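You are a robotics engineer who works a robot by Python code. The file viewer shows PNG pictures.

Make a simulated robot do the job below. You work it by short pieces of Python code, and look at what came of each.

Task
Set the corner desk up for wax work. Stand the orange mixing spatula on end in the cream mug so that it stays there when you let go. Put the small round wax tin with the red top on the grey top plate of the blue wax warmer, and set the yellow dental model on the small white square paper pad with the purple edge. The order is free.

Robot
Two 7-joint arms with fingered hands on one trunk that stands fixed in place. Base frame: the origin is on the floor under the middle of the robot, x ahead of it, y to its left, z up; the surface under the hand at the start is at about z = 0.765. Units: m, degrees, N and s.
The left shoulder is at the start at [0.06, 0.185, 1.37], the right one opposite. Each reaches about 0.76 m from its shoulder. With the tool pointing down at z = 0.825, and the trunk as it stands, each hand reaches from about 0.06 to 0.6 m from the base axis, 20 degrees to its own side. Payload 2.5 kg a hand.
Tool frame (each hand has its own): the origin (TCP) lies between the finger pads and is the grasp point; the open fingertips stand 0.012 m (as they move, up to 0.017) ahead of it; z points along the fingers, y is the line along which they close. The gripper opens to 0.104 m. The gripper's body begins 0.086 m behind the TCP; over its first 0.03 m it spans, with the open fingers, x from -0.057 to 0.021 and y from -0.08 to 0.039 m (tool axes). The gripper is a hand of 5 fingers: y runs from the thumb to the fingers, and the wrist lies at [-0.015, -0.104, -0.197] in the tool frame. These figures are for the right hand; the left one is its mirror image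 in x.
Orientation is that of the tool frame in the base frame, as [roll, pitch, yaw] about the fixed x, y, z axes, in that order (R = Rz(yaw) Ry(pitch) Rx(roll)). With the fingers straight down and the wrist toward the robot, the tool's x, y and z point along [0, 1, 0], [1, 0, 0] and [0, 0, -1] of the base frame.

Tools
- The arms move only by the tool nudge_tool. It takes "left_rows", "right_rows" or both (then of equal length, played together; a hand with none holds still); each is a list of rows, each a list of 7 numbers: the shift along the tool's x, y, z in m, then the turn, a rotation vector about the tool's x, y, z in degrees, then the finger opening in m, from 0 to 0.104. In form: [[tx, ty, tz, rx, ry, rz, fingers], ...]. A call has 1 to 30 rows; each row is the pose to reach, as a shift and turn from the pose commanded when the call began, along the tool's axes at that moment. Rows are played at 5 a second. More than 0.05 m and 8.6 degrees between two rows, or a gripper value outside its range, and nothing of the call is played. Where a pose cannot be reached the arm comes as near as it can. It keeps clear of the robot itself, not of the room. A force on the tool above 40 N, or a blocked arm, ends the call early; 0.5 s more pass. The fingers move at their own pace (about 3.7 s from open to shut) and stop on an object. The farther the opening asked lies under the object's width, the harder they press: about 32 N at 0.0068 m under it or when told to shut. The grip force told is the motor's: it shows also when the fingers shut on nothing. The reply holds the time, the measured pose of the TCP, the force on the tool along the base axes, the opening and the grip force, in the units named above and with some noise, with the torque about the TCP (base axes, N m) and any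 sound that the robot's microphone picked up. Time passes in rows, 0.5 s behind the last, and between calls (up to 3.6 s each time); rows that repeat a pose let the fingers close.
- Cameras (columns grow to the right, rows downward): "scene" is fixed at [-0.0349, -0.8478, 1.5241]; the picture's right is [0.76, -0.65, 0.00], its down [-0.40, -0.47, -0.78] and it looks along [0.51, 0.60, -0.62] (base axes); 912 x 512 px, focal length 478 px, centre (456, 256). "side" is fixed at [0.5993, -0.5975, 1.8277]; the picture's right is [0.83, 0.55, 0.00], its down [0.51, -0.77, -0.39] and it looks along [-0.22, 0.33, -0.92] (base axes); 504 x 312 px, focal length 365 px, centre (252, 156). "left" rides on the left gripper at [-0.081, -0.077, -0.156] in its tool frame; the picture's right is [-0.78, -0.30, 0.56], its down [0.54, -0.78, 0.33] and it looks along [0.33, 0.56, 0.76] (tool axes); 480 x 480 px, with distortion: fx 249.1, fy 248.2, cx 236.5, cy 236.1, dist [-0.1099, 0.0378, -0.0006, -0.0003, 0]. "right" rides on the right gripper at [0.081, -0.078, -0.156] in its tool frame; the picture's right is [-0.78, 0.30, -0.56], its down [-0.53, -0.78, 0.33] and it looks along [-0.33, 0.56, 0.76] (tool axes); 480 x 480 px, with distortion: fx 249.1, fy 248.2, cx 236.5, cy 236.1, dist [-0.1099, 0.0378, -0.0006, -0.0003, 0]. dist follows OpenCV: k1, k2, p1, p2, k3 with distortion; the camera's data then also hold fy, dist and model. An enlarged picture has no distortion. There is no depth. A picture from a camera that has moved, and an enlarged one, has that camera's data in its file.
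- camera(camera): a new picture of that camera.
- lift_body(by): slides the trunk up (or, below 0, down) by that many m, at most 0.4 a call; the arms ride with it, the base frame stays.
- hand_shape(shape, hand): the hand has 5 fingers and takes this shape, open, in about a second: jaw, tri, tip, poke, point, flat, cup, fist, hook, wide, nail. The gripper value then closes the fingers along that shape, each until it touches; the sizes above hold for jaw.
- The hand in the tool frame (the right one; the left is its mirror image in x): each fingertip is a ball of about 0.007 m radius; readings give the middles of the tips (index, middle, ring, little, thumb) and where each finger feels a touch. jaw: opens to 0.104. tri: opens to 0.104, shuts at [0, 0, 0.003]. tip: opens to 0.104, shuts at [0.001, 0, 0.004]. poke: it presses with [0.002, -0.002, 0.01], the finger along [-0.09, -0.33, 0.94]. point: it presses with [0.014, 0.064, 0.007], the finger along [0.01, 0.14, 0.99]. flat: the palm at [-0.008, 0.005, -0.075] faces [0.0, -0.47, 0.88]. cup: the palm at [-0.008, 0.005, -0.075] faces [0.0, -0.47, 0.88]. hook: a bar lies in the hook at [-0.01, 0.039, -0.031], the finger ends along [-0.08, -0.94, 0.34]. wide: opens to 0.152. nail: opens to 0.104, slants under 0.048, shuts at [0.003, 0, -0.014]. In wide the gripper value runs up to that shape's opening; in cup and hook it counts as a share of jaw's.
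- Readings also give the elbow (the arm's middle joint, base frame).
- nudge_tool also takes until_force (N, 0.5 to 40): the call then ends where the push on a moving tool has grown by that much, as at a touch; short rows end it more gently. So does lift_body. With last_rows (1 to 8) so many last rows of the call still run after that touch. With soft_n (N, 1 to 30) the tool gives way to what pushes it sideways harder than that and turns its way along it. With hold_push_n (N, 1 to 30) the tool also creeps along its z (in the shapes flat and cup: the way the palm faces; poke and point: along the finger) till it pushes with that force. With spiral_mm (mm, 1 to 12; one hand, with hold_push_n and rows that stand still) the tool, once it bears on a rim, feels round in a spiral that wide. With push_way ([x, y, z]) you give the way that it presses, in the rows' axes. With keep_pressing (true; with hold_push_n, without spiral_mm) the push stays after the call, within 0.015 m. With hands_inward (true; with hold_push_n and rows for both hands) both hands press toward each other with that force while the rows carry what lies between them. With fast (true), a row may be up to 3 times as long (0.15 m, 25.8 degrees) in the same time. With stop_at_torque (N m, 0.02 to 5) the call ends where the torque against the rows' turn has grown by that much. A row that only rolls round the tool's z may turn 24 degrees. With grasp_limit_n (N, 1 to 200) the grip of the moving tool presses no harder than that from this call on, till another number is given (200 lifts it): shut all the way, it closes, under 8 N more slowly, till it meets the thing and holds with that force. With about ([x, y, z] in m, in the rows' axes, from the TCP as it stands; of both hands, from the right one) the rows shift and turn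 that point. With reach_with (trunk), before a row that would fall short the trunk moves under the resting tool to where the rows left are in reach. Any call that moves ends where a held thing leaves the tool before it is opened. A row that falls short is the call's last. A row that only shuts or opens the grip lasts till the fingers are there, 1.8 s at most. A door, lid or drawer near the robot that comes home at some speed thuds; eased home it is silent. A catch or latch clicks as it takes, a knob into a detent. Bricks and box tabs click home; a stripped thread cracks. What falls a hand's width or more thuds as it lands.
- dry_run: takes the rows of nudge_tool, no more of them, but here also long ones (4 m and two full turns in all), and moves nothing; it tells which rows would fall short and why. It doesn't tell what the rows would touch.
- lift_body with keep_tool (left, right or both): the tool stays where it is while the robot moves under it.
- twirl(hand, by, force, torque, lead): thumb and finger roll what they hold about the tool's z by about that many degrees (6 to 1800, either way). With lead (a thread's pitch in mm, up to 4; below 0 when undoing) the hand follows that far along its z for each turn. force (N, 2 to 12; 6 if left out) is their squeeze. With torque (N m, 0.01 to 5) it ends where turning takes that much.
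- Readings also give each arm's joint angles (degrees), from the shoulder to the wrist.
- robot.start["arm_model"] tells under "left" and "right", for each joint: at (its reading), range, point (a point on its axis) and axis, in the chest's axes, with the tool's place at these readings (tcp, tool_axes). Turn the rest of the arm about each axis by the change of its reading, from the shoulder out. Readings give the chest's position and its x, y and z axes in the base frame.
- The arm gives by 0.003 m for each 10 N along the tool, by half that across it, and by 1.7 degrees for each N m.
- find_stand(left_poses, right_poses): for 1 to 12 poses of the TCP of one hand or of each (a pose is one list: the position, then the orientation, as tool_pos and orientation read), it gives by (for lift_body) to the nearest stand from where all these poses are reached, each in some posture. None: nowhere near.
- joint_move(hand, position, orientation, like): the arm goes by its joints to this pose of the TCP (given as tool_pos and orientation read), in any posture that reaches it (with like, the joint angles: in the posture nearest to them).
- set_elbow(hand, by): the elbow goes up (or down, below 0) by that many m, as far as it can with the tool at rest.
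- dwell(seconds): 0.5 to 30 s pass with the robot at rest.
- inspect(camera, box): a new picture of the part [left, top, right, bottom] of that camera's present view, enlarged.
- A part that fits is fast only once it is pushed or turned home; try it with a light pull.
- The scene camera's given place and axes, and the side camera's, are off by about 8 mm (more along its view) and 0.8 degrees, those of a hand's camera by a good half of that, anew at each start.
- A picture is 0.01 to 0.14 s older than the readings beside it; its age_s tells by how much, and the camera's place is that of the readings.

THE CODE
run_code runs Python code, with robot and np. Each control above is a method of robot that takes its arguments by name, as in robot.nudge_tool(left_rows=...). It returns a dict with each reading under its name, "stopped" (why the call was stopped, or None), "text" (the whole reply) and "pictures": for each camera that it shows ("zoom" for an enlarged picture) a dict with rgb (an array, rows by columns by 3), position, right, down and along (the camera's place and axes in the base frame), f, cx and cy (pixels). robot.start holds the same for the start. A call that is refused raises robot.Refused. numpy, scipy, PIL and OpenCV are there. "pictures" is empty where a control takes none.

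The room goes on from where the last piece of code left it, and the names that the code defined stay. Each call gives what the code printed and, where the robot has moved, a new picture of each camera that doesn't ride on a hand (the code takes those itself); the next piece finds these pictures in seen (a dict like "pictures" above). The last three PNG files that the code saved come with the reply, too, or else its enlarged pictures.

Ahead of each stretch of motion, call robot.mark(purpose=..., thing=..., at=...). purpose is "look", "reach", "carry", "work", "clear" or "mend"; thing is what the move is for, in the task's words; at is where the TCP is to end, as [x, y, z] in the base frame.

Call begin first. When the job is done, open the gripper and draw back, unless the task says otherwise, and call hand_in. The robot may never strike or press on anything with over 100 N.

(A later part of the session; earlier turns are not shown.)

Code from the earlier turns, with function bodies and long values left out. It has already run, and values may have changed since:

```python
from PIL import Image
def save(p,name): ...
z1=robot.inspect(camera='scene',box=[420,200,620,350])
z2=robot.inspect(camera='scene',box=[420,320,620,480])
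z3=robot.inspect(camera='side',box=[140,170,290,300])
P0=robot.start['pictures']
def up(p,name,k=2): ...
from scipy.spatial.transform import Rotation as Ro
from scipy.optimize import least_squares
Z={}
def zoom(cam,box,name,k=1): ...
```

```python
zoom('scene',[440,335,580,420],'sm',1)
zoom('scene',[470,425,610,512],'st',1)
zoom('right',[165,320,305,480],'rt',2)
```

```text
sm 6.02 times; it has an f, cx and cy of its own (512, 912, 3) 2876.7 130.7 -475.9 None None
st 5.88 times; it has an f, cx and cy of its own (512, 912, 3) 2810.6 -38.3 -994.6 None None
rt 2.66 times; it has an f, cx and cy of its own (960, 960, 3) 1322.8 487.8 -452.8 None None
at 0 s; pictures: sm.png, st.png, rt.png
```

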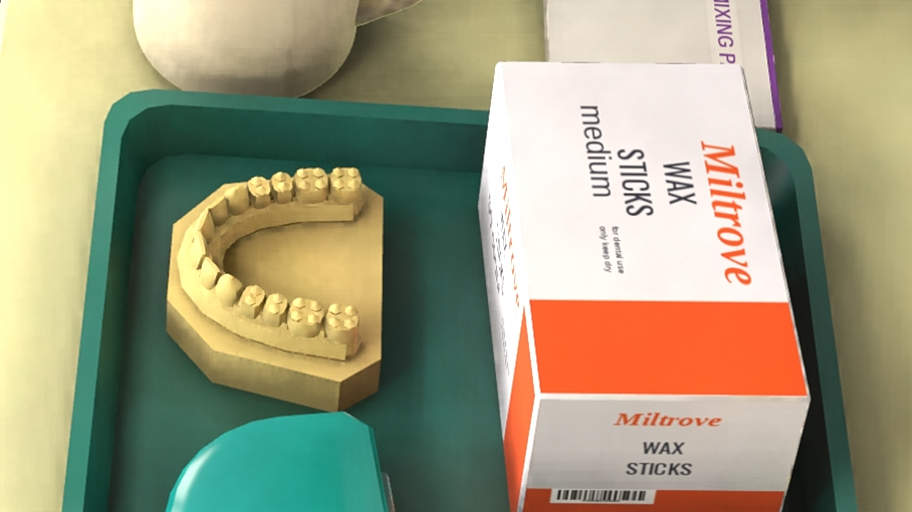

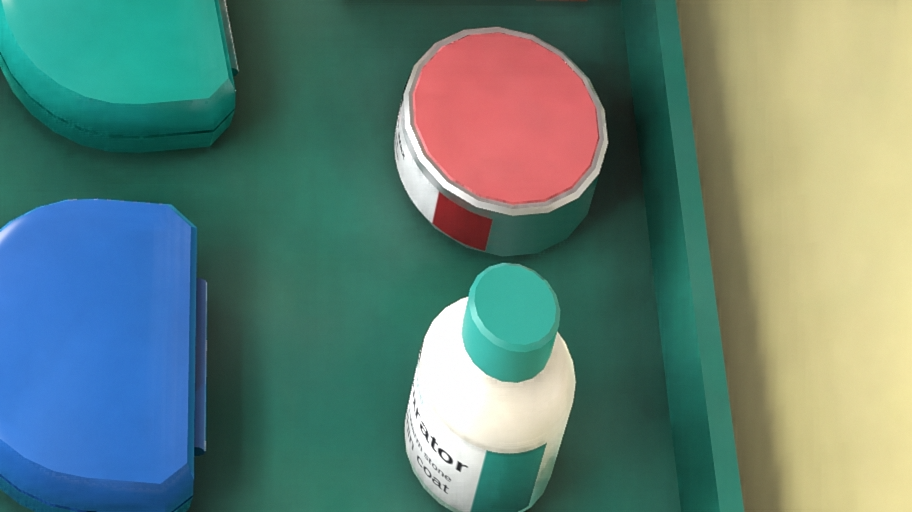

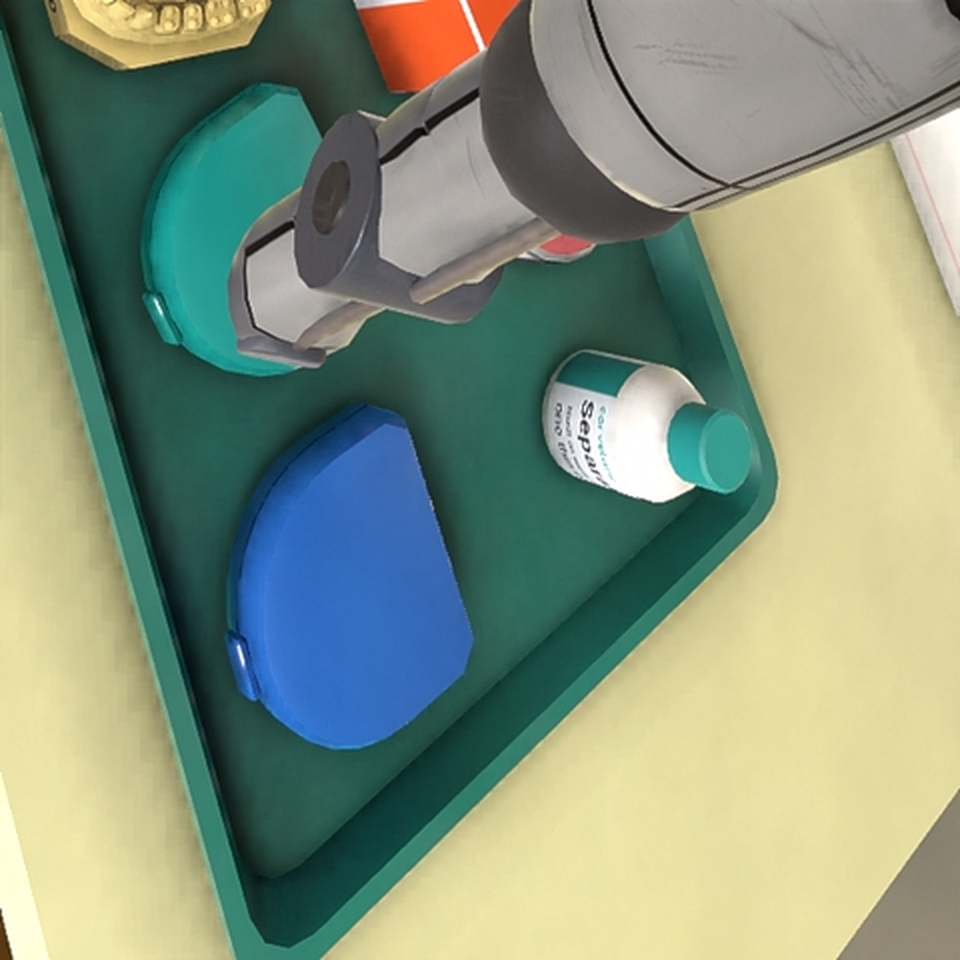

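```python
CAL={c:np.zeros(6) for c in ['scene','side','right','left']}
def campose(p,cal=None):
    cal=CAL if cal is None else cal
    R=np.array([p['right'],p['down'],p['along']]).T
    u,s,vt=np.linalg.svd(R); R=u@vt
    d=cal[p['cam']]
    return np.array(p['position'])+R@d[:3], R@Ro.from_rotvec(d[3:]).as_matrix()
def proj(n,X,cal=None):
    p=Z[n]; c,R=campose(p,cal); q=(np.array(X)-c)@R
    return np.stack([p['cx']+p['f']*q[...,0]/q[...,2],p['cy']+p['f']*q[...,1]/q[...,2]],-1)
def ray(n,uv):
    p=Z[n]; c,R=campose(p); d=R@np.array([(uv[0]-p['cx'])/p['f'],(uv[1]-p['cy'])/p['f'],1]); return c,d/np.linalg.norm(d)
def onz(n,uv,z):
    c,d=ray(n,uv); return c+d*(z-c[2])/d[2]
def tri(o):
    A=np.zeros((3,3));b=np.zeros(3)
    for n,uv in o.items():
        c,d=ray(n,uv);M=np.eye(3)-np.outer(d,d);A+=M;b+=M@c
    return np.linalg.solve(A,b)
OBS={
'A':dict(z0=(445,52),rw=(369,125),lw=(400,602),dw=(946,346)),
'B':dict(z0=(593,58),rw=(627,184),lw=(462,363),dw=(1029,607)),
'C':dict(z0=(613,195),rw=(765,545),dw=(629,691)),
'D':dict(z0=(449,187),rw=(514,536),dw=(559,423),ss=(838,240)),
'E':dict(sm=(504,63),rm=(677,443),dm=(696,492)),
'F':dict(sm=(741,65),rm=(876,368),dm=(757,738)),
'G':dict(sm=(808,396),dm=(356,851)),
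'H':dict(sm=(537,394),dm=(305,600)),
'I':dict(sm=(529,300),rm=(806,761),dm=(410,576)),
'J':dict(sm=(789,303),dm=(460,822)),
'K':dict(z0=(473,432),rm=(527,139),dm=(1061,536)),
'L':dict(z0=(595,437),rm=(718,108),dm=(1113,770)),
'M':dict(rm=(790,310),dm=(877,820)),
'N':dict(rm=(597,363),dm=(833,583)),
'sp1':dict(rs=(408,487),ls=(432,488),ss=(428,233),dw=(765,88)),
'sp2':dict(rs=(540,496),ls=(447,402),ss=(490,234),dw=(780,134)),
'cap':dict(st=(514,305),rt=(726,450),dt=(452,626)),
'btn':dict(z0=(811,94),rw=(781,225),lw=(311,157)),
'mol1':dict(sm=(345,177),rm=(483,579),dm=(629,392)),
'mol2':dict(sm=(342,315),rm=(541,771),dm=(470,422)),
}
LEVEL=[['A','B','C','D'],['E','F','G','H','I','J'],['K','L','M','N'],['mol1','mol2']]
KNOWN=[('ss',(238,362),[0.3368-0.0594,-0.4114,1.059],12)]
ZFIX={}
def bundle():
    global CAL,PT
    names=list(OBS); cams=list(CAL)
    x0=np.concatenate([np.concatenate([CAL[c] for c in cams])]+[tri(OBS[n]) for n in names])
    def un(x): return {c:x[6*i:6*i+6] for i,c in enumerate(cams)},{n:x[24+3*i:27+3*i] for i,n in enumerate(names)}
    def f(x):
        cal,pt=un(x); r=[]
        for n in names:
            for im,uv in OBS[n].items(): r+=list((proj(im,pt[n],cal)-uv)/1.5)
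        for c in cams:
            k=1 if c in('scene','side') else .55
            r+=list(cal[c][:3]/(np.array([.005,.005,.009])*k))+list(cal[c][3:]/np.radians(.5*k))
        for g in LEVEL:
            zs=np.array([pt[n][2] for n in g]); r+=list((zs-zs.mean())/.0005)
        for im,uv,X,s in KNOWN: r+=list((proj(im,X,cal)-uv)/s)
        for n,(z,s) in ZFIX.items(): r.append((pt[n][2]-z)/s)
        return np.array(r)
    s=least_squares(f,x0,x_scale=.01); CAL,PT=un(s.x)
    for c in cams: print(c,CAL[c][:3],np.degrees(CAL[c][3:]))
    for n in names: print(n,PT[n],[tuple(np.round(proj(im,PT[n])-uv,1).tolist()) for im,uv in OBS[n].items()])
    print('cost',s.cost)
bundle()
```

```text
scene [0.0026 0.0048 0.0041] [-0.0445  0.2667  0.0101]
side [-0.0016  0.0002  0.001 ] [0.0564 0.1255 0.1508]
right [ 0.0028 -0.0018  0.002 ] [ 0.0225 -0.4677 -0.0698]
left [-0.0007  0.0001  0.0019] [ 0.0964  0.1972 -0.0109]
A [ 0.6879 -0.2314  0.897 ] [(0.4, 0.0), (1.7, 0.3), (-1.8, 0.2), (-1.6, -1.0)]
B [ 0.7583 -0.3022  0.8972] [(-1.1, 0.5), (0.1, 0.6), (0.6, 0.2), (1.4, -0.1)]
C [ 0.6513 -0.4077  0.8972] [(0.3, -0.2), (-0.4, 0.5), (0.2, 0.1)]
D [ 0.5812 -0.3373  0.8969] [(1.0, -0.1), (0.3, -0.2), (-0.4, 0.2), (-0.9, -0.4)]
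E [ 0.4419 -0.4748  0.8367] [(-2.4, -2.3), (-0.2, 1.5), (0.4, 3.1)]
F [ 0.4968 -0.5237  0.8366] [(-0.6, -0.0), (0.4, -1.8), (-1.6, 0.2)]
G [ 0.418  -0.6134  0.837 ] [(-0.7, 0.4), (0.4, 0.6)]
H [ 0.3619 -0.5644  0.8369] [(0.1, 0.2), (0.1, -0.1)]
I [ 0.3836 -0.5416  0.8368] [(1.3, -0.3), (-0.8, -0.2), (-0.9, -0.7)]
J [ 0.4384 -0.5903  0.837 ] [(-0.3, 0.4), (0.4, 0.2)]
K [ 0.5368 -0.4132  0.7716] [(-0.3, -0.7), (0.6, 0.3), (0.2, -0.4)]
L [ 0.5892 -0.4658  0.772 ] [(-1.6, 1.0), (-0.5, 0.3), (0.6, 1.0)]
M [ 0.536  -0.5185  0.7721] [(-1.1, 1.5), (1.2, 0.8)]
N [ 0.4834 -0.4653  0.7712] [(1.9, -1.1), (-0.8, -1.8)]
sp1 [ 0.5782 -0.1192  0.771 ] [(1.1, 0.2), (-1.5, 0.7), (1.4, 0.2), (-1.9, -2.1)]
sp2 [ 0.5969 -0.1365  0.7717] [(-2.6, -0.7), (2.2, -0.9), (-0.0, -0.4), (1.8, 3.4)]
cap [ 0.2937 -0.6794  0.8418] [(0.5, 0.4), (0.5, 0.5), (1.1, -0.8)]
btn [ 0.9625 -0.3625  0.8073] [(0.5, -0.1), (-0.8, -0.2), (0.4, -0.3)]
mol1 [ 0.3986 -0.4539  0.7956] [(1.8, 1.0), (0.1, 0.1), (0.5, -2.1)]
mol2 [ 0.3616 -0.4901  0.7955] [(0.1, 0.5), (0.1, -1.3), (-1.3, -0.6)]
cost 34.96664206349197
at 0 s; pictures: none, as the robot has not moved
```

```python
U=np.array([1,1,0])/2**.5; V=np.array([1,-1,0])/2**.5; EZ=np.array([0,0,1.])
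def uv(X): X=np.array(X); return np.stack([X@U,X@V,X[...,2]],-1)
def xy(u,v,z): return u*U+v*V+z*EZ
def circfit(obs,x0):
    def f(x):
        r=[]
        for n,pts in obs.items():
            for p in pts: r.append(np.linalg.norm(onz(n,p,x[2])[:2]-x[:2])-x[3])
        return np.array(r)
    s=least_squares(f,x0); return s.x,np.abs(s.fun).max()
mug=circfit(dict(z0=[(238,362),(377,366),(305,317),(310,414)],rm=[(305,57),(497,230),(350,380),(160,195)],dm=[(885,51),(753,178),(1013,178),(885,303)]),[.47,-.36,.86,.04]);print('mug',mug,uv(mug[0][:3]))
tin=circfit(dict(st=[(497,28),(607,130),(515,212),(404,105)],dt=[(777,525),(679,617),(765,719),(864,622)]),[.36,-.62,.8,.03]);print('tin',tin,uv(tin[0][:3]))
print('tin bottom', [ (z,uv(onz('st',(510,254),z))) for z in (.765,.768,.771)])
for n in PT: print(n,uv(PT[n]))
mc={'m1':dict(sm=(382,198),rm=(498,558),dm=(654,433)),'m2':dict(sm=(381,360),rm=(566,772),dm=(465,471)),'m3':dict(sm=(340,380),rm=(539,823),dm=(430,437)),'m4':dict(sm=(213,350),rm=(390,851),dm=(437,318)),'m5':dict(sm=(167,299),rm=(318,812),dm=(481,264)),'m6':dict(sm=(173,224),rm=(285,710),dm=(568,247)),'m7':dict(sm=(225,184),rm=(322,616),dm=(627,279)),'m8':dict(rm=(451,541),dm=(672,391))}
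MC={}
for k,o in mc.items(): MC[k]=tri(o); print(k,MC[k],uv(MC[k]))
print('model bottom',[ (z,uv(onz('sm',(338,411),z))) for z in (.762,.765,.768,.771)])
print('spat tip',uv(tri(dict(rs=(595,850),ls=(870,527),ss=(452,384),dw=(567,160)))))
print('spat end',uv(tri(dict(rs=(358,141),ls=(95,377),ss=(465,97),dw=(974,62)))))
for n,pts in dict(rs=[(320,160),(405,158),(420,480),(512,482),(507,810),(645,800)],ls=[(105,350),(100,408),(435,411),(425,475),(810,466),(800,575)],ss=[(445,105),(484,105),(438,228),(481,228)],dw=[(965,45),(975,82),(775,93),(784,132)]).items():
    print(n,[uv(onz(n,p,.769))[:2] for p in pts])
print('edge',[uv(onz('dw',p,.763)) for p in [(0,222),(570,108),(1130,0)]],[uv(onz('rs',p,.763)) for p in [(222,0),(480,950)]])
print('tray',uv(tri(dict(sm=(130,92),rm=(165,518),dm=(700,155)))),uv(tri(dict(sm=(803,150),rm=(820,338),dm=(830,845)))))
print('tray outer',[uv(onz('dt',p,.787)) for p in [(270,200),(310,870),(1418,630),(1310,20),(700,87),(850,790)]])
print('tray inner',[uv(onz('dt',p,.787)) for p in [(293,210),(330,840),(1400,630),(1290,30),(700,108),(850,768)]])
print('green case',[uv(onz('dt',p,.785)) for p in [(708,275),(970,280),(765,385),(820,140),(955,312),(935,195)]])
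print('mug handle',uv(tri(dict(z0=(436,410),rm=(563,205),dm=(930,445)))))
print('tile',uv(tri(dict(z0=(680,412),rw=(767,850),dw=(437,897)))),uv(tri(dict(rw=(107,240),lw=(272,810),dw=(940,284)))))
```

```text
mug (array([ 0.4375, -0.3659,  0.8581,  0.0398]), np.float64(0.0007433385369537068)) [0.0506 0.568  0.8581]
tin (array([ 0.358 , -0.6294,  0.7893,  0.0281]), np.float64(0.0005410512062778428)) [-0.1919  0.6982  0.7893]
tin bottom [(0.765, array([-0.2183,  0.7005,  0.765 ])), (0.768, array([-0.22 ,  0.7  ,  0.768])), (0.771, array([-0.2216,  0.6996,  0.771 ]))]
A [0.3228 0.6501 0.897 ]
B [0.3225 0.7498 0.8972]
C [0.1722 0.7489 0.8972]
D [0.1725 0.6494 0.8969]
E [-0.0233  0.6482  0.8367]
F [-0.019   0.7216  0.8366]
G [-0.1381  0.7293  0.837 ]
H [-0.1432  0.655   0.8369]
I [-0.1117  0.6542  0.8368]
J [-0.1074  0.7274  0.837 ]
K [0.0875 0.6717 0.7716]
L [0.0873 0.746  0.772 ]
M [0.0124 0.7456 0.7721]
N [0.0128 0.6709 0.7712]
sp1 [0.3246 0.4931 0.771 ]
sp2 [0.3255 0.5186 0.7717]
cap [-0.2727  0.6881  0.8418]
btn [0.4243 0.9369 0.8073]
mol1 [-0.0391  0.6028  0.7956]
mol2 [-0.0909  0.6023  0.7955]
m1 [ 0.4103 -0.4591  0.7814] [-0.0345  0.6148  0.7814]
m2 [ 0.3671 -0.5023  0.7817] [-0.0956  0.6147  0.7817]
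m3 [ 0.3518 -0.5     0.7834] [-0.1048  0.6023  0.7834]
m4 [ 0.3304 -0.4666  0.7816] [-0.0963  0.5636  0.7816]
m5 [ 0.3316 -0.4446  0.7829] [-0.0799  0.5489  0.7829]
m6 [ 0.3511 -0.4248  0.783 ] [-0.0521  0.5487  0.783 ]
m7 [ 0.3746 -0.4228  0.7826] [-0.0341  0.5639  0.7826]
m8 [ 0.4078 -0.4448  0.7827] [-0.0262  0.6029  0.7827]
model bottom [(0.762, array([-0.1011,  0.6028,  0.762 ])), (0.765, array([-0.1032,  0.6027,  0.765 ])), (0.768, array([-0.1052,  0.6026,  0.768 ])), (0.771, array([-0.1073,  0.6025,  0.771 ]))]
spat tip [0.2298 0.5105 0.7717]
spat end [0.4194 0.501  0.7739]
rs [array([0.4174, 0.493 ]), array([0.423 , 0.5108]), array([0.3286, 0.496 ]), array([0.3308, 0.5146]), array([0.2418, 0.4958]), array([0.2451, 0.524 ])]
ls [array([0.4193, 0.5098]), array([0.4159, 0.4916]), array([0.3286, 0.5154]), array([0.327 , 0.4968]), array([0.2446, 0.5243]), array([0.2417, 0.4961])]
ss [array([0.4202, 0.492 ]), array([0.4216, 0.5093]), array([0.331 , 0.4962]), array([0.3325, 0.5144])]
dw [array([0.4201, 0.492 ]), array([0.4188, 0.51  ]), array([0.3295, 0.4968]), array([0.328 , 0.5155])]
edge [array([-0.0205,  0.4839,  0.763 ]), array([0.2392, 0.4831, 0.763 ]), array([0.5034, 0.4841, 0.763 ])] [array([0.4672, 0.4826, 0.763 ]), array([0.2103, 0.4847, 0.763 ])]
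tray [-0.0017  0.5307  0.7886] [-0.0017  0.7504  0.7779]
tray outer [array([-0.3348,  0.5354,  0.787 ]), array([-0.3353,  0.7409,  0.787 ]), array([0.0011, 0.7409, 0.787 ]), array([0.004 , 0.5448, 0.787 ]), array([-0.1951,  0.5265,  0.787 ]), array([-0.175 ,  0.7513,  0.787 ])]
tray inner [array([-0.3277,  0.5402,  0.787 ]), array([-0.3289,  0.7336,  0.787 ]), array([-0.0043,  0.7398,  0.787 ]), array([-0.0031,  0.5468,  0.787 ]), array([-0.1959,  0.5334,  0.787 ]), array([-0.1742,  0.7451,  0.787 ])]
green case [array([-0.1998,  0.5877,  0.785 ]), array([-0.1181,  0.6064,  0.785 ]), array([-0.1861,  0.626 ,  0.785 ]), array([-0.1593,  0.5514,  0.785 ]), array([-0.1242,  0.6155,  0.785 ]), array([-0.1252,  0.5769,  0.785 ])]
mug handle [0.05   0.6448 0.8263]
tile [0.0992 0.7977 0.7874] [0.3672 0.601  0.7869]
at 0 s; pictures: none, as the robot has not moved
```

```python
for z in (.765,.768,.778,.781,.784,.787):
    print(z,'back outer',uv(onz('st',(711,256),z))[1].round(4),uv(onz('dt',(850,790),z))[1].round(4),uv(onz('rt',(735,345),z))[1].round(4),'inner',uv(onz('st',(688,256),z))[1].round(4),uv(onz('dt',(850,768),z))[1].round(4),'floor',uv(onz('st',(652,256),z))[1].round(4),
      '| far outer',uv(onz('sm',(350,102),z))[0].round(4),uv(onz('rm',(480,420),z))[0].round(4),uv(onz('dm',(772,420),z))[0].round(4),'inner',uv(onz('sm',(350,114),z))[0].round(4),uv(onz('rm',(480,443),z))[0].round(4),uv(onz('dm',(753,420),z))[0].round(4),'floor',uv(onz('sm',(420,169),z))[0].round(4),uv(onz('rm',(480,472),z))[0].round(4),uv(onz('dm',(732,420),z))[0].round(4))
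zoom('scene',[180,0,480,345],'sc1',2)
zoom('side',[260,0,470,180],'dc1',3)
zoom('scene',[230,350,450,512],'sc2',1)
```

```text
0.765 back outer 0.7559 0.7493 0.7644 inner 0.7496 0.743 floor 0.7396 | far outer 0.0178 0.0061 0.0037 inner 0.0126 -0.0005 -0.0024 floor -0.0087 -0.0087 -0.0091
0.768 back outer 0.7552 0.7496 0.7621 inner 0.7489 0.7433 floor 0.739 | far outer 0.0152 0.0057 0.0037 inner 0.0101 -0.0008 -0.0024 floor -0.0112 -0.009 -0.0091
0.778 back outer 0.7528 0.7505 0.7544 inner 0.7466 0.7443 floor 0.7368 | far outer 0.0067 0.0045 0.0036 inner 0.0016 -0.0019 -0.0024 floor -0.0194 -0.0099 -0.009
0.781 back outer 0.7521 0.7508 0.7521 inner 0.7459 0.7446 floor 0.7362 | far outer 0.0042 0.0041 0.0036 inner -0.0009 -0.0022 -0.0024 floor -0.0218 -0.0101 -0.009
0.784 back outer 0.7514 0.7511 0.7498 inner 0.7452 0.7448 floor 0.7356 | far outer 0.0016 0.0038 0.0036 inner -0.0034 -0.0025 -0.0024 floor -0.0243 -0.0104 -0.009
0.787 back outer 0.7507 0.7513 0.7475 inner 0.7445 0.7451 floor 0.7349 | far outer -0.001 0.0034 0.0036 inner -0.006 -0.0029 -0.0024 floor -0.0267 -0.0107 -0.0089
sc1 1.48 times; it has an f, cx and cy of its own (1024, 1824, 3) 1417.4 1286.0 759.8 None None
dc1 1.73 times; it has an f, cx and cy of its own (936, 1512, 3) 1899.8999999999999 201.60000000000002 811.1999999999999 None None
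sc2 3.16 times; it has an f, cx and cy of its own (512, 912, 3) 1509.4 822.6 -297.1 None None
at 0 s; pictures: sc1.png, dc1.png, sc2.png
```

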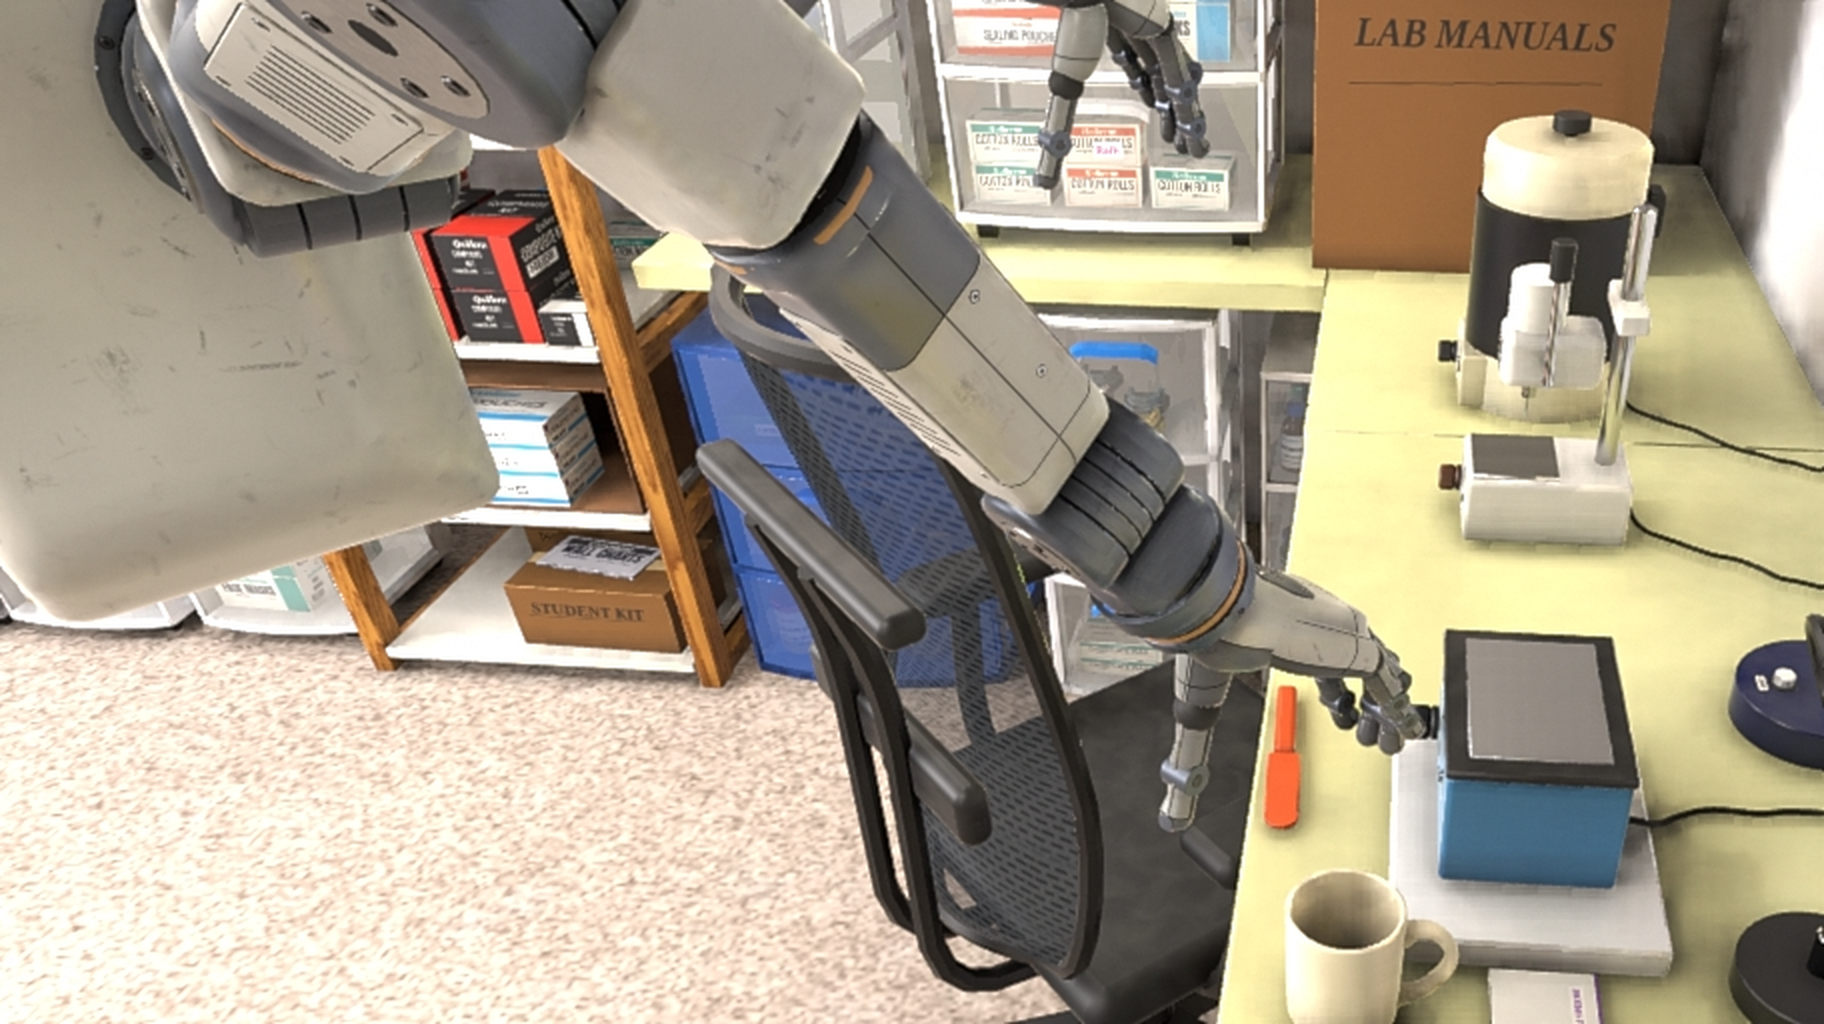

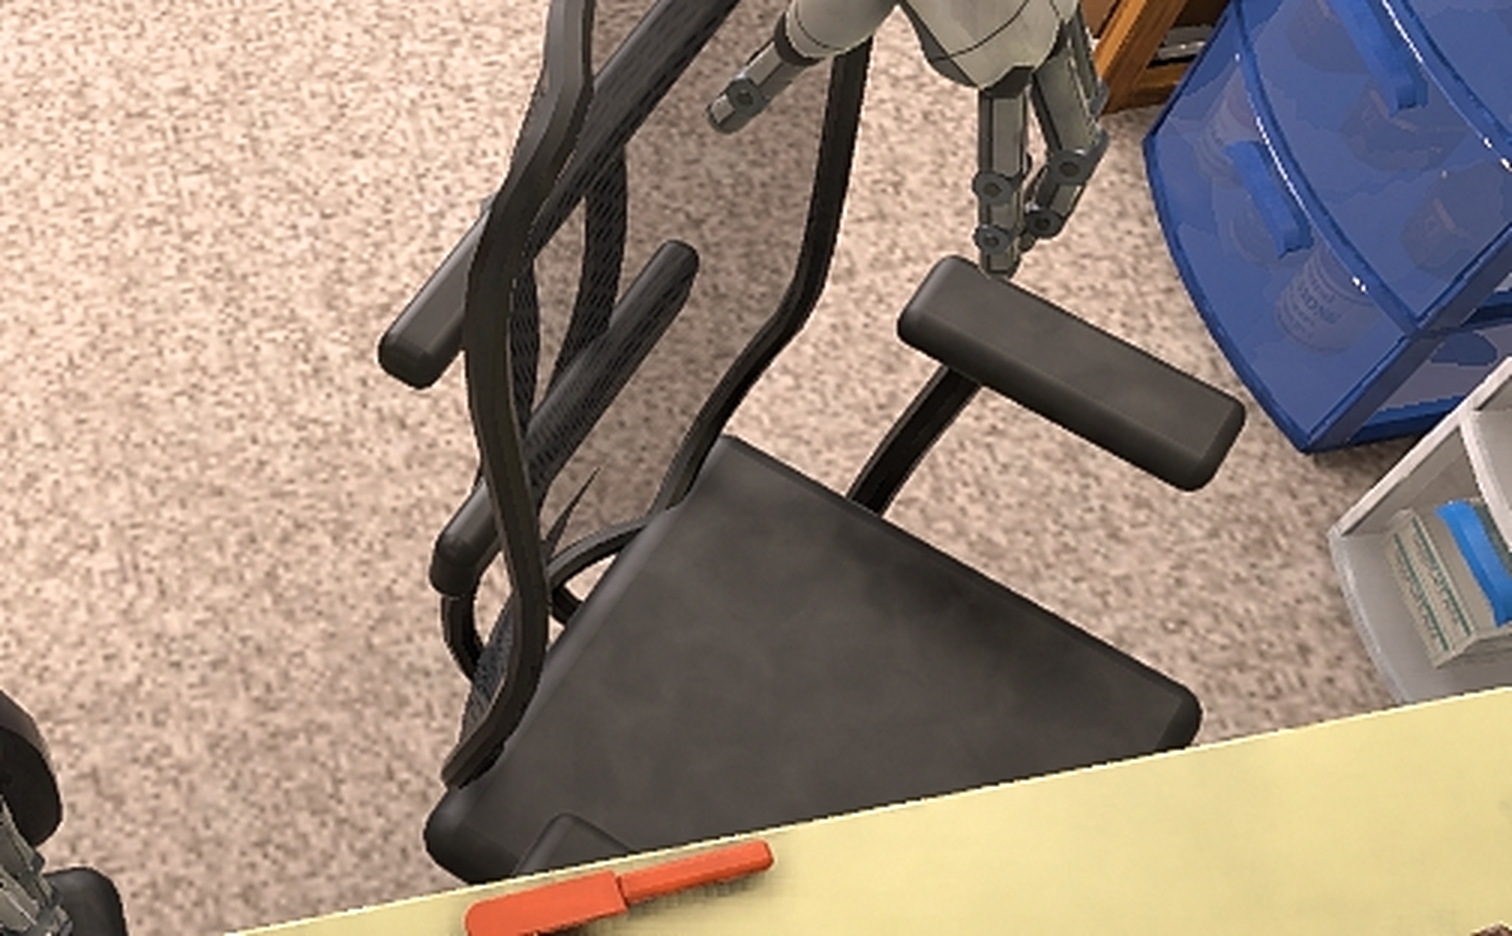

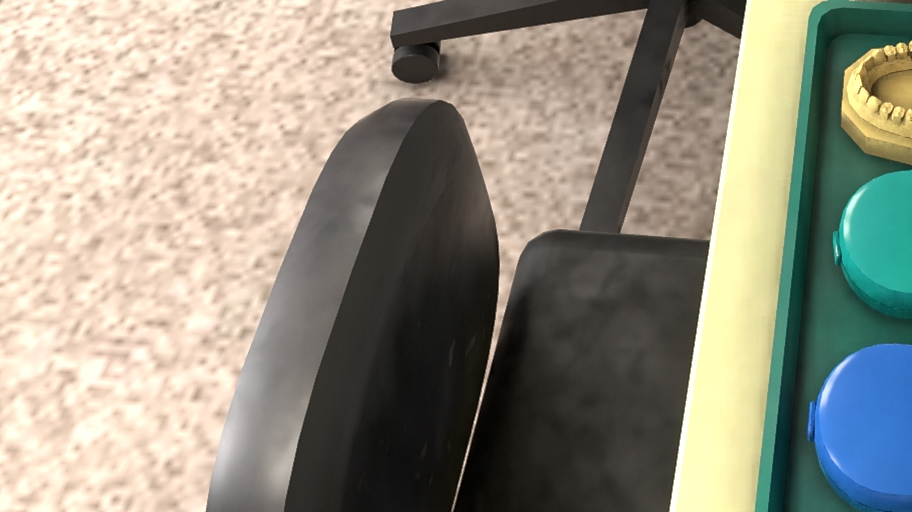

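```python
print('bar end',tri(dict(sc1=(903,625),dc1=(405,355))))
print('bar2 end',tri(dict(sc1=(968,815),dc1=(450,565))))
def curve_tri(n1,p1,n2,poly):
    poly=np.array(poly,float); best=None
    c1,d1=ray(n1,p1)
    for a,b in zip(poly[:-1],poly[1:]):
        for t in np.linspace(0,1,30):
            q=a+(b-a)*t; c2,d2=ray(n2,q); nn=np.cross(d1,d2); e=abs((c2-c1)@nn)/np.linalg.norm(nn)
            if best is None or e<best[0]: best=(e,q)
    return tri({n1:p1,n2:best[1]}),round(best[0],4),best[1].round()
near=[(455,775),(520,700),(530,600),(500,450),(485,320),(510,200),(565,100),(570,0)]
for p in [(1088,800),(1050,680),(1000,560),(960,480),(830,365),(760,340),(725,305)]:
    print(p,curve_tri('sc1',p,'dc1',near))
Z['S']=dict(P0['side']);Z['S']['cam']='side'
Z['C']=dict(P0['scene']);Z['C']['cam']='scene'
for z in (.75,.8,.85,.9): print(z,uv(onz('sc2',(300,440),z)),uv(onz('sc2',(222,440),z)),uv(onz('S',(185,127),z)))
zoom('left',[100,290,420,480],'lc',2)
zoom('scene',[590,50,760,370],'slamp',2)
zoom('right',[220,0,440,230],'rlamp',2)
```

```text
bar end [0.3336 0.0175 0.9364]
bar2 end [0.376  0.0517 0.7007]
(1088, 800) (array([ 0.4629, -0.0045,  0.7085]), np.float64(0.0008), array([522., 679.]))
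(1050, 680) (array([ 0.4382, -0.0077,  0.8514]), np.float64(0.0002), array([521., 553.]))
(1000, 560) (array([ 0.4044, -0.0158,  0.9799]), np.float64(0.0), array([495., 410.]))
(960, 480) (array([ 0.3854, -0.0096,  1.0492]), np.float64(0.0005), array([488., 303.]))
(830, 365) (array([0.3553, 0.1065, 1.1054]), np.float64(0.0002), array([568.,  45.]))
(760, 340) (array([0.3326, 0.1445, 1.1093]), np.float64(0.0261), array([570.,   0.]))
(725, 305) (array([0.3256, 0.1434, 1.1273]), np.float64(0.0574), array([570.,   0.]))
0.75 [-0.2775  0.2877  0.75  ] [-0.2806  0.2483  0.75  ] [-0.1017  0.2494  0.75  ]
0.8 [-0.3001  0.3065  0.8   ] [-0.3029  0.2698  0.8   ] [-0.097   0.2771  0.8   ]
0.85 [-0.3226  0.3254  0.85  ] [-0.3253  0.2912  0.85  ] [-0.0923  0.3048  0.85  ]
0.9 [-0.3452  0.3443  0.9   ] [-0.3476  0.3126  0.9   ] [-0.0876  0.3325  0.9   ]
lc 1.38 times; it has an f, cx and cy of its own (960, 960, 3) 688.2 409.8 219.0 None None
slamp 1.60 times; it has an f, cx and cy of its own (1024, 1824, 3) 1528.2 364.8 659.2 None None
rlamp 1.92 times; it has an f, cx and cy of its own (960, 960, 3) 955.4 92.2 983.4 None None
at 0 s; pictures: lc.png, slamp.png, rlamp.png
```

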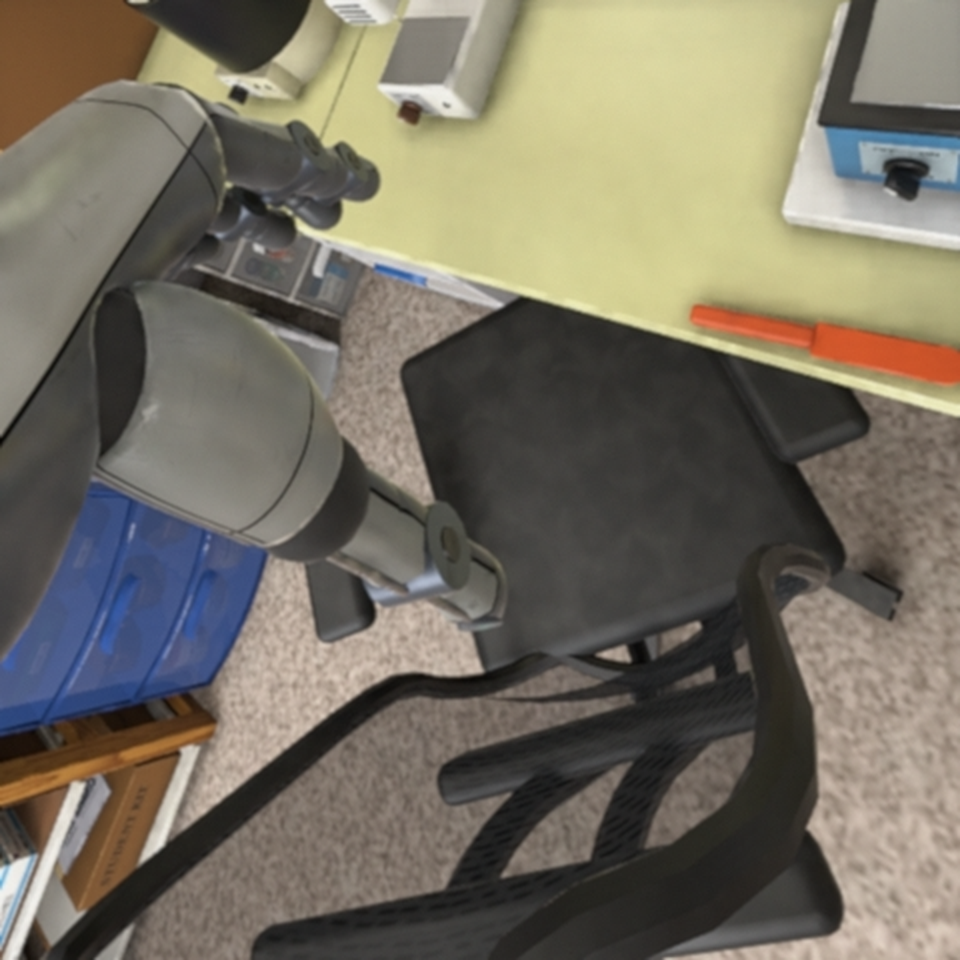

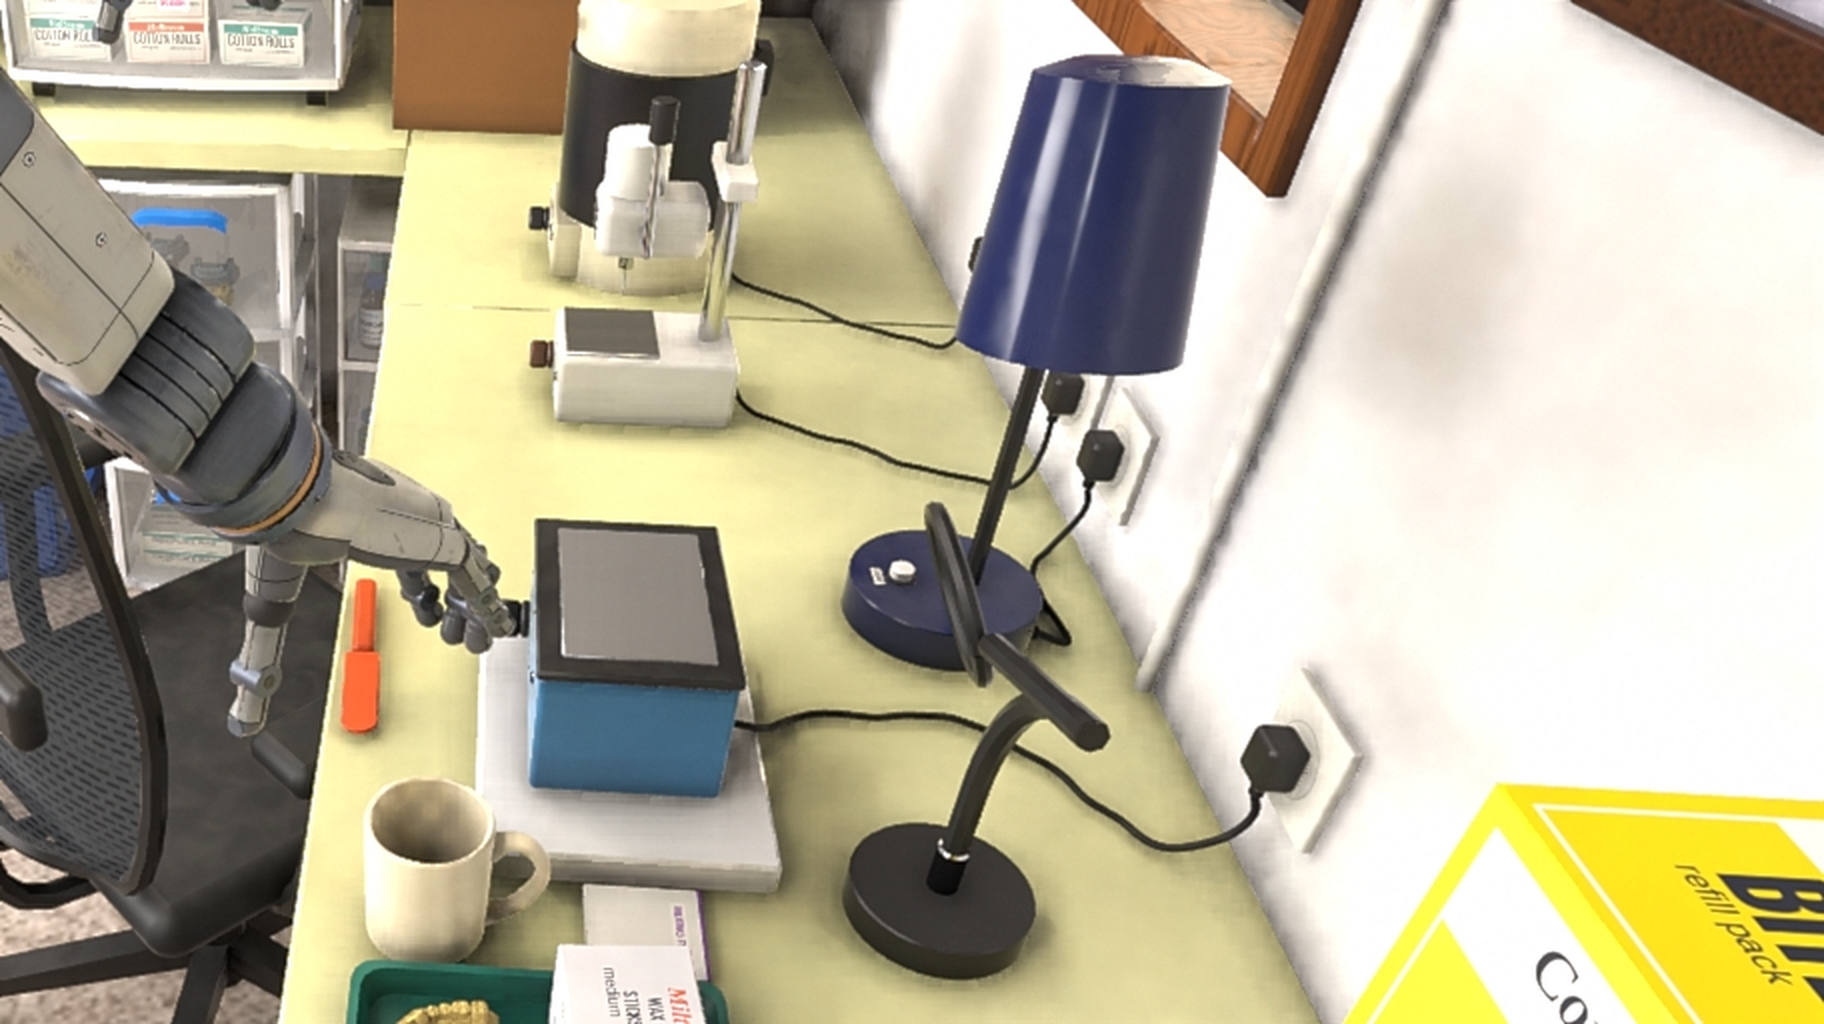

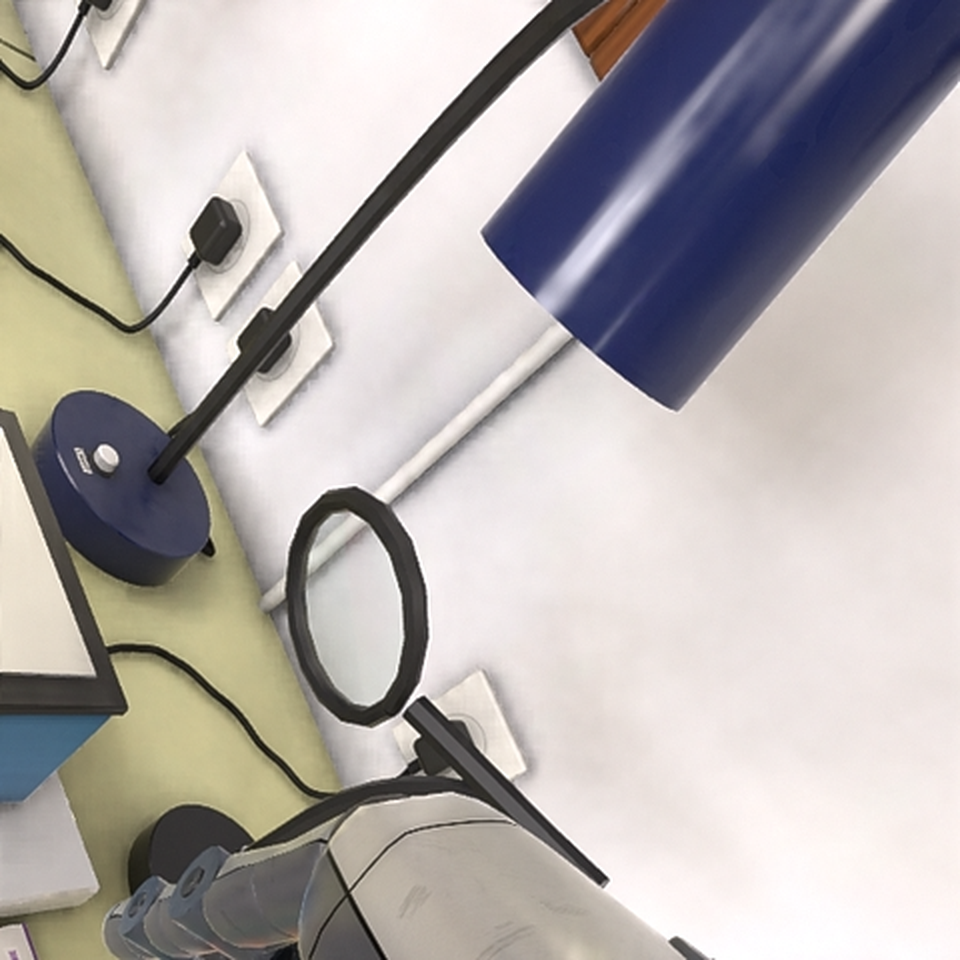

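```python
for nm,o in dict(shade=dict(slamp=(1070,345),rlamp=(580,322)),ring=dict(slamp=(958,595),rlamp=(357,605)),mh=dict(slamp=(1097,735),rlamp=(600,880))).items():
    X=tri(o);print(nm,X,uv(X))
lpoly=[(790,560),(760,590),(790,750),(760,850),(650,910),(530,958)]
for p in [(1000,560),(960,480),(830,365)]: print(p,curve_tri('sc1',p,'lc',lpoly))
for p in [(485,320),(510,200),(565,100),(570,10)]: print(p,curve_tri('dc1',p,'lc',lpoly))
AM=robot.start['arm_model']
def fk(q,hand='right',cz=1.3691):
    m=AM[hand]; R=np.eye(3); t=np.zeros(3); pts=[]
    for i in range(7):
        p=np.array(m['point'][i]); a=np.array(m['axis'][i]); a/=np.linalg.norm(a)
        pts.append(R@p+t)
        Ri=Ro.from_rotvec(a*np.radians(q[i]-m['at'][i])).as_matrix()
        t=t+R@(p-Ri@p); R=R@Ri
    off=np.array([0,0,cz])
    return R@np.array(m['tcp'])+t+off, R@np.array(m['tool_axes']).T, np.array(pts)+off
def Rdown(a):  # tool y at base heading a (deg), fingers down
    a=np.radians(a); y=np.array([np.cos(a),np.sin(a),0]); z=-EZ; return np.array([np.cross(y,z),y,z]).T
def rt(R,ax,deg): return R@Ro.from_euler(ax,deg,degrees=True).as_matrix()
def rpy(R): return Ro.from_matrix(R).as_euler('xyz',degrees=True)
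def ik(p,R,q0,cz,hand='right',w=.0003):
    lo,hi=np.array(AM[hand]['range']).T
    def f(q):
        pp,RR,_=fk(q,hand,cz); return np.r_[(pp-p)*10,Ro.from_matrix(RR@R.T).as_rotvec()*3,(q-q0)*w]
    s=least_squares(f,np.clip(q0,lo+.1,hi-.1),bounds=(lo,hi)); return s.x,np.linalg.norm(s.fun[:3])/10,np.degrees(np.linalg.norm(s.fun[3:6])/3)
poses=dict(model=(xy(-.0655,.582,.778),Rdown(45)),pad=(xy(.05,.708,.785),Rdown(-30)),tin=(xy(-.188,.698,.782),Rdown(-60)),plate=(xy(.235,.695,.914),Rdown(-12)),
  spat=(xy(.28,.508,.773),Rdown(-43)),mug=(xy(.03,.59,.90),rt(Rdown(10),'y',-70)))
q0=np.array(robot.start['right_joint angles'])
for cz in (1.25,1.2):
  for n,(p,R) in poses.items():
    q,e,a=ik(p,R,q0,cz); w=p+R@[-.015,-.104,-.197]
    print(cz,n,q.round(0),round(e,4),round(a,1),'d',np.linalg.norm(w-[.06,-.185,cz]).round(3),'elbow',fk(q,'right',cz)[2][3].round(3),'x',R[:,0].round(2))
print(robot.find_stand(right_poses=[list(p)+list(rpy(R)) for p,R in poses.values()])['text'])
```

```text
shade [ 0.8295 -0.4929  1.0991] [0.2381 0.9351 1.0991]
ring [ 0.7531 -0.5048  0.9612] [0.1756 0.8894 0.9612]
mh [ 0.6306 -0.649   1.0102] [-0.013   0.9048  1.0102]
(1000, 560) (array([ 0.4039, -0.0171,  0.9807]), np.float64(0.0004), array([782., 706.]))
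(960, 480) (array([ 0.3842, -0.0112,  1.0504]), np.float64(0.0005), array([771., 812.]))
(830, 365) (array([0.3613, 0.0882, 1.1024]), np.float64(0.0298), array([530., 958.]))
(485, 320) (array([ 0.3874, -0.0144,  1.042 ]), np.float64(0.0002), array([778., 791.]))
(510, 200) (array([0.3656, 0.0474, 1.0558]), np.float64(0.0027), array([650., 910.]))
(565, 100) (array([ 0.4059, -0.0246,  1.2117]), np.float64(0.0023), array([650., 910.]))
(570, 10) (array([ 0.4202, -0.0641,  1.2957]), np.float64(0.0165), array([650., 910.]))
1.25 model [ 32.  63. -70.  40. -31.  52.  72.] 0.0001 0.0 d 0.512 elbow [ 0.139 -0.418  1.136] x [-0.71  0.71  0.  ]
1.25 pad [ 44.  40. -51.  30.  50. -29.  27.] 0.0002 0.0 d 0.523 elbow [ 0.221 -0.345  1.103] x [ 0.5   0.87 -0.  ]
1.25 tin [ 22.  63. -51.  44.  50. -27.  62.] 0.0001 0.0 d 0.508 elbow [ 0.122 -0.419  1.13 ] x [ 0.87  0.5  -0.  ]
1.25 plate [ 66.  22. -44.  22.  45. -45.   8.] 0.0003 0.0 d 0.529 elbow [ 0.3   -0.274  1.161] x [ 0.21  0.98 -0.  ]
1.25 spat [ 45.  10. -61.  46.   6. -66.  89.] 0.0001 0.0 d 0.504 elbow [ 0.257 -0.215  1.066] x [ 0.68  0.73 -0.  ]
1.25 mug [ 23.  55. -64. 101. -28. -82.  35.] 0.0 0.0 d 0.367 elbow [ 0.134 -0.396  1.098] x [-0.06  0.34 -0.94]
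1.2 model [ 29.  74. -63.  56. -37.  50.  82.] 0.0001 0.0 d 0.487 elbow [ 0.113 -0.439  1.123] x [-0.71  0.71  0.  ]
1.2 pad [ 44.  50. -55.  49.  47. -38.  38.] 0.0001 0.0 d 0.499 elbow [ 0.198 -0.381  1.075] x [ 0.5   0.87 -0.  ]
1.2 tin [ 18.  74. -48.  58.  50. -33.  67.] 0.0001 0.0 d 0.483 elbow [ 0.101 -0.44   1.119] x [ 0.87  0.5  -0.  ]
1.2 plate [ 68.  28. -50.  35.  47. -54.  14.] 0.0001 0.0 d 0.518 elbow [ 0.292 -0.3    1.122] x [ 0.21  0.98 -0.  ]
1.2 spat [ 47.  16. -61.  61.  10. -77.  88.] 0.0 0.0 d 0.478 elbow [ 0.259 -0.243  1.026] x [ 0.68  0.73 -0.  ]
1.2 mug [ 25.  61. -62. 111. -23. -86.  29.] 0.0 0.0 d 0.332 elbow [ 0.132 -0.411  1.07 ] x [-0.06  0.34 -0.94]
by: None
at 0 s; pictures: scene, side
```

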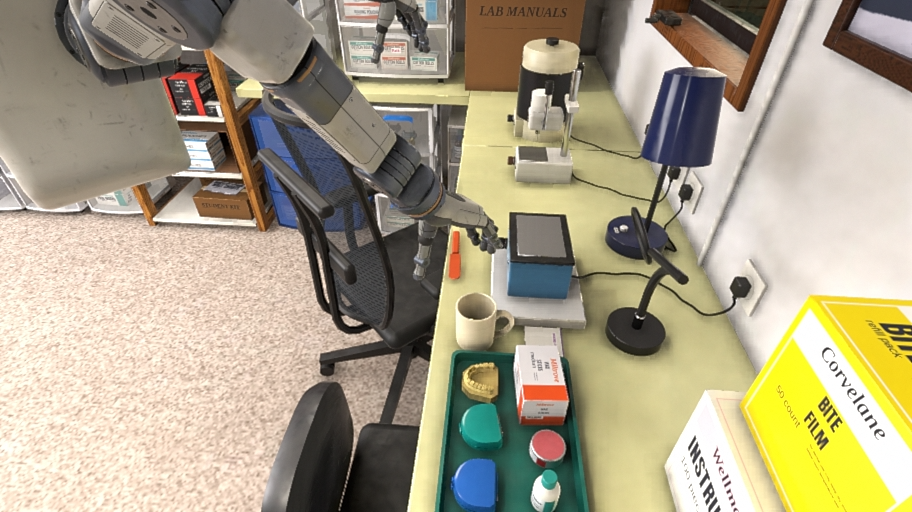

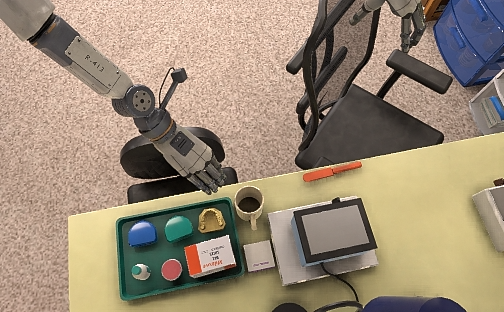

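```python
for n,(p,R) in poses.items():
    print(n,p,rpy(R),robot.find_stand(right_poses=[[float(a) for a in list(p)+list(rpy(R))]])['text'])
for u,v in [(.2475,.70),(.225,.69),(.215,.685),(.205,.68)]:
  for t in (0,5,10):
    p=xy(u,v,.914);R=rt(Rdown(-15),'x',-t)
    print(u,v,t,R[:,2].round(2),robot.find_stand(right_poses=[[float(a) for a in list(p)+list(rpy(R))]])['text'])
```

```text
model [ 0.3652 -0.4579  0.778 ] [180.   0. 135.] by: -0.4
pad [ 0.536  -0.4653  0.785 ] [180.   0.  60.] by: -0.4
tin [ 0.3606 -0.6265  0.782 ] [180.   0.  30.] by: -0.4
plate [ 0.6576 -0.3253  0.914 ] [-180.    0.   78.] by: None
spat [ 0.5572 -0.1612  0.773 ] [180.   0.  47.] by: -0.4
mug [ 0.4384 -0.396   0.9   ] [180.  70. 100.] by: -0.1
0.2475 0.7 0 [ 0.  0. -1.] by: None
0.2475 0.7 5 [ 0.08 -0.02 -1.  ] by: -0.3
0.2475 0.7 10 [ 0.17 -0.04 -0.98] by: -0.3
0.225 0.69 0 [ 0.  0. -1.] by: -0.2
0.225 0.69 5 [ 0.08 -0.02 -1.  ] by: -0.2
0.225 0.69 10 [ 0.17 -0.04 -0.98] by: -0.3
0.215 0.685 0 [ 0.  0. -1.] by: -0.2
0.215 0.685 5 [ 0.08 -0.02 -1.  ] by: -0.2
0.215 0.685 10 [ 0.17 -0.04 -0.98] by: -0.3
0.205 0.68 0 [ 0.  0. -1.] by: -0.2
0.205 0.68 5 [ 0.08 -0.02 -1.  ] by: -0.2
0.205 0.68 10 [ 0.17 -0.04 -0.98] by: -0.3
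at 0 s; pictures: scene, side
```

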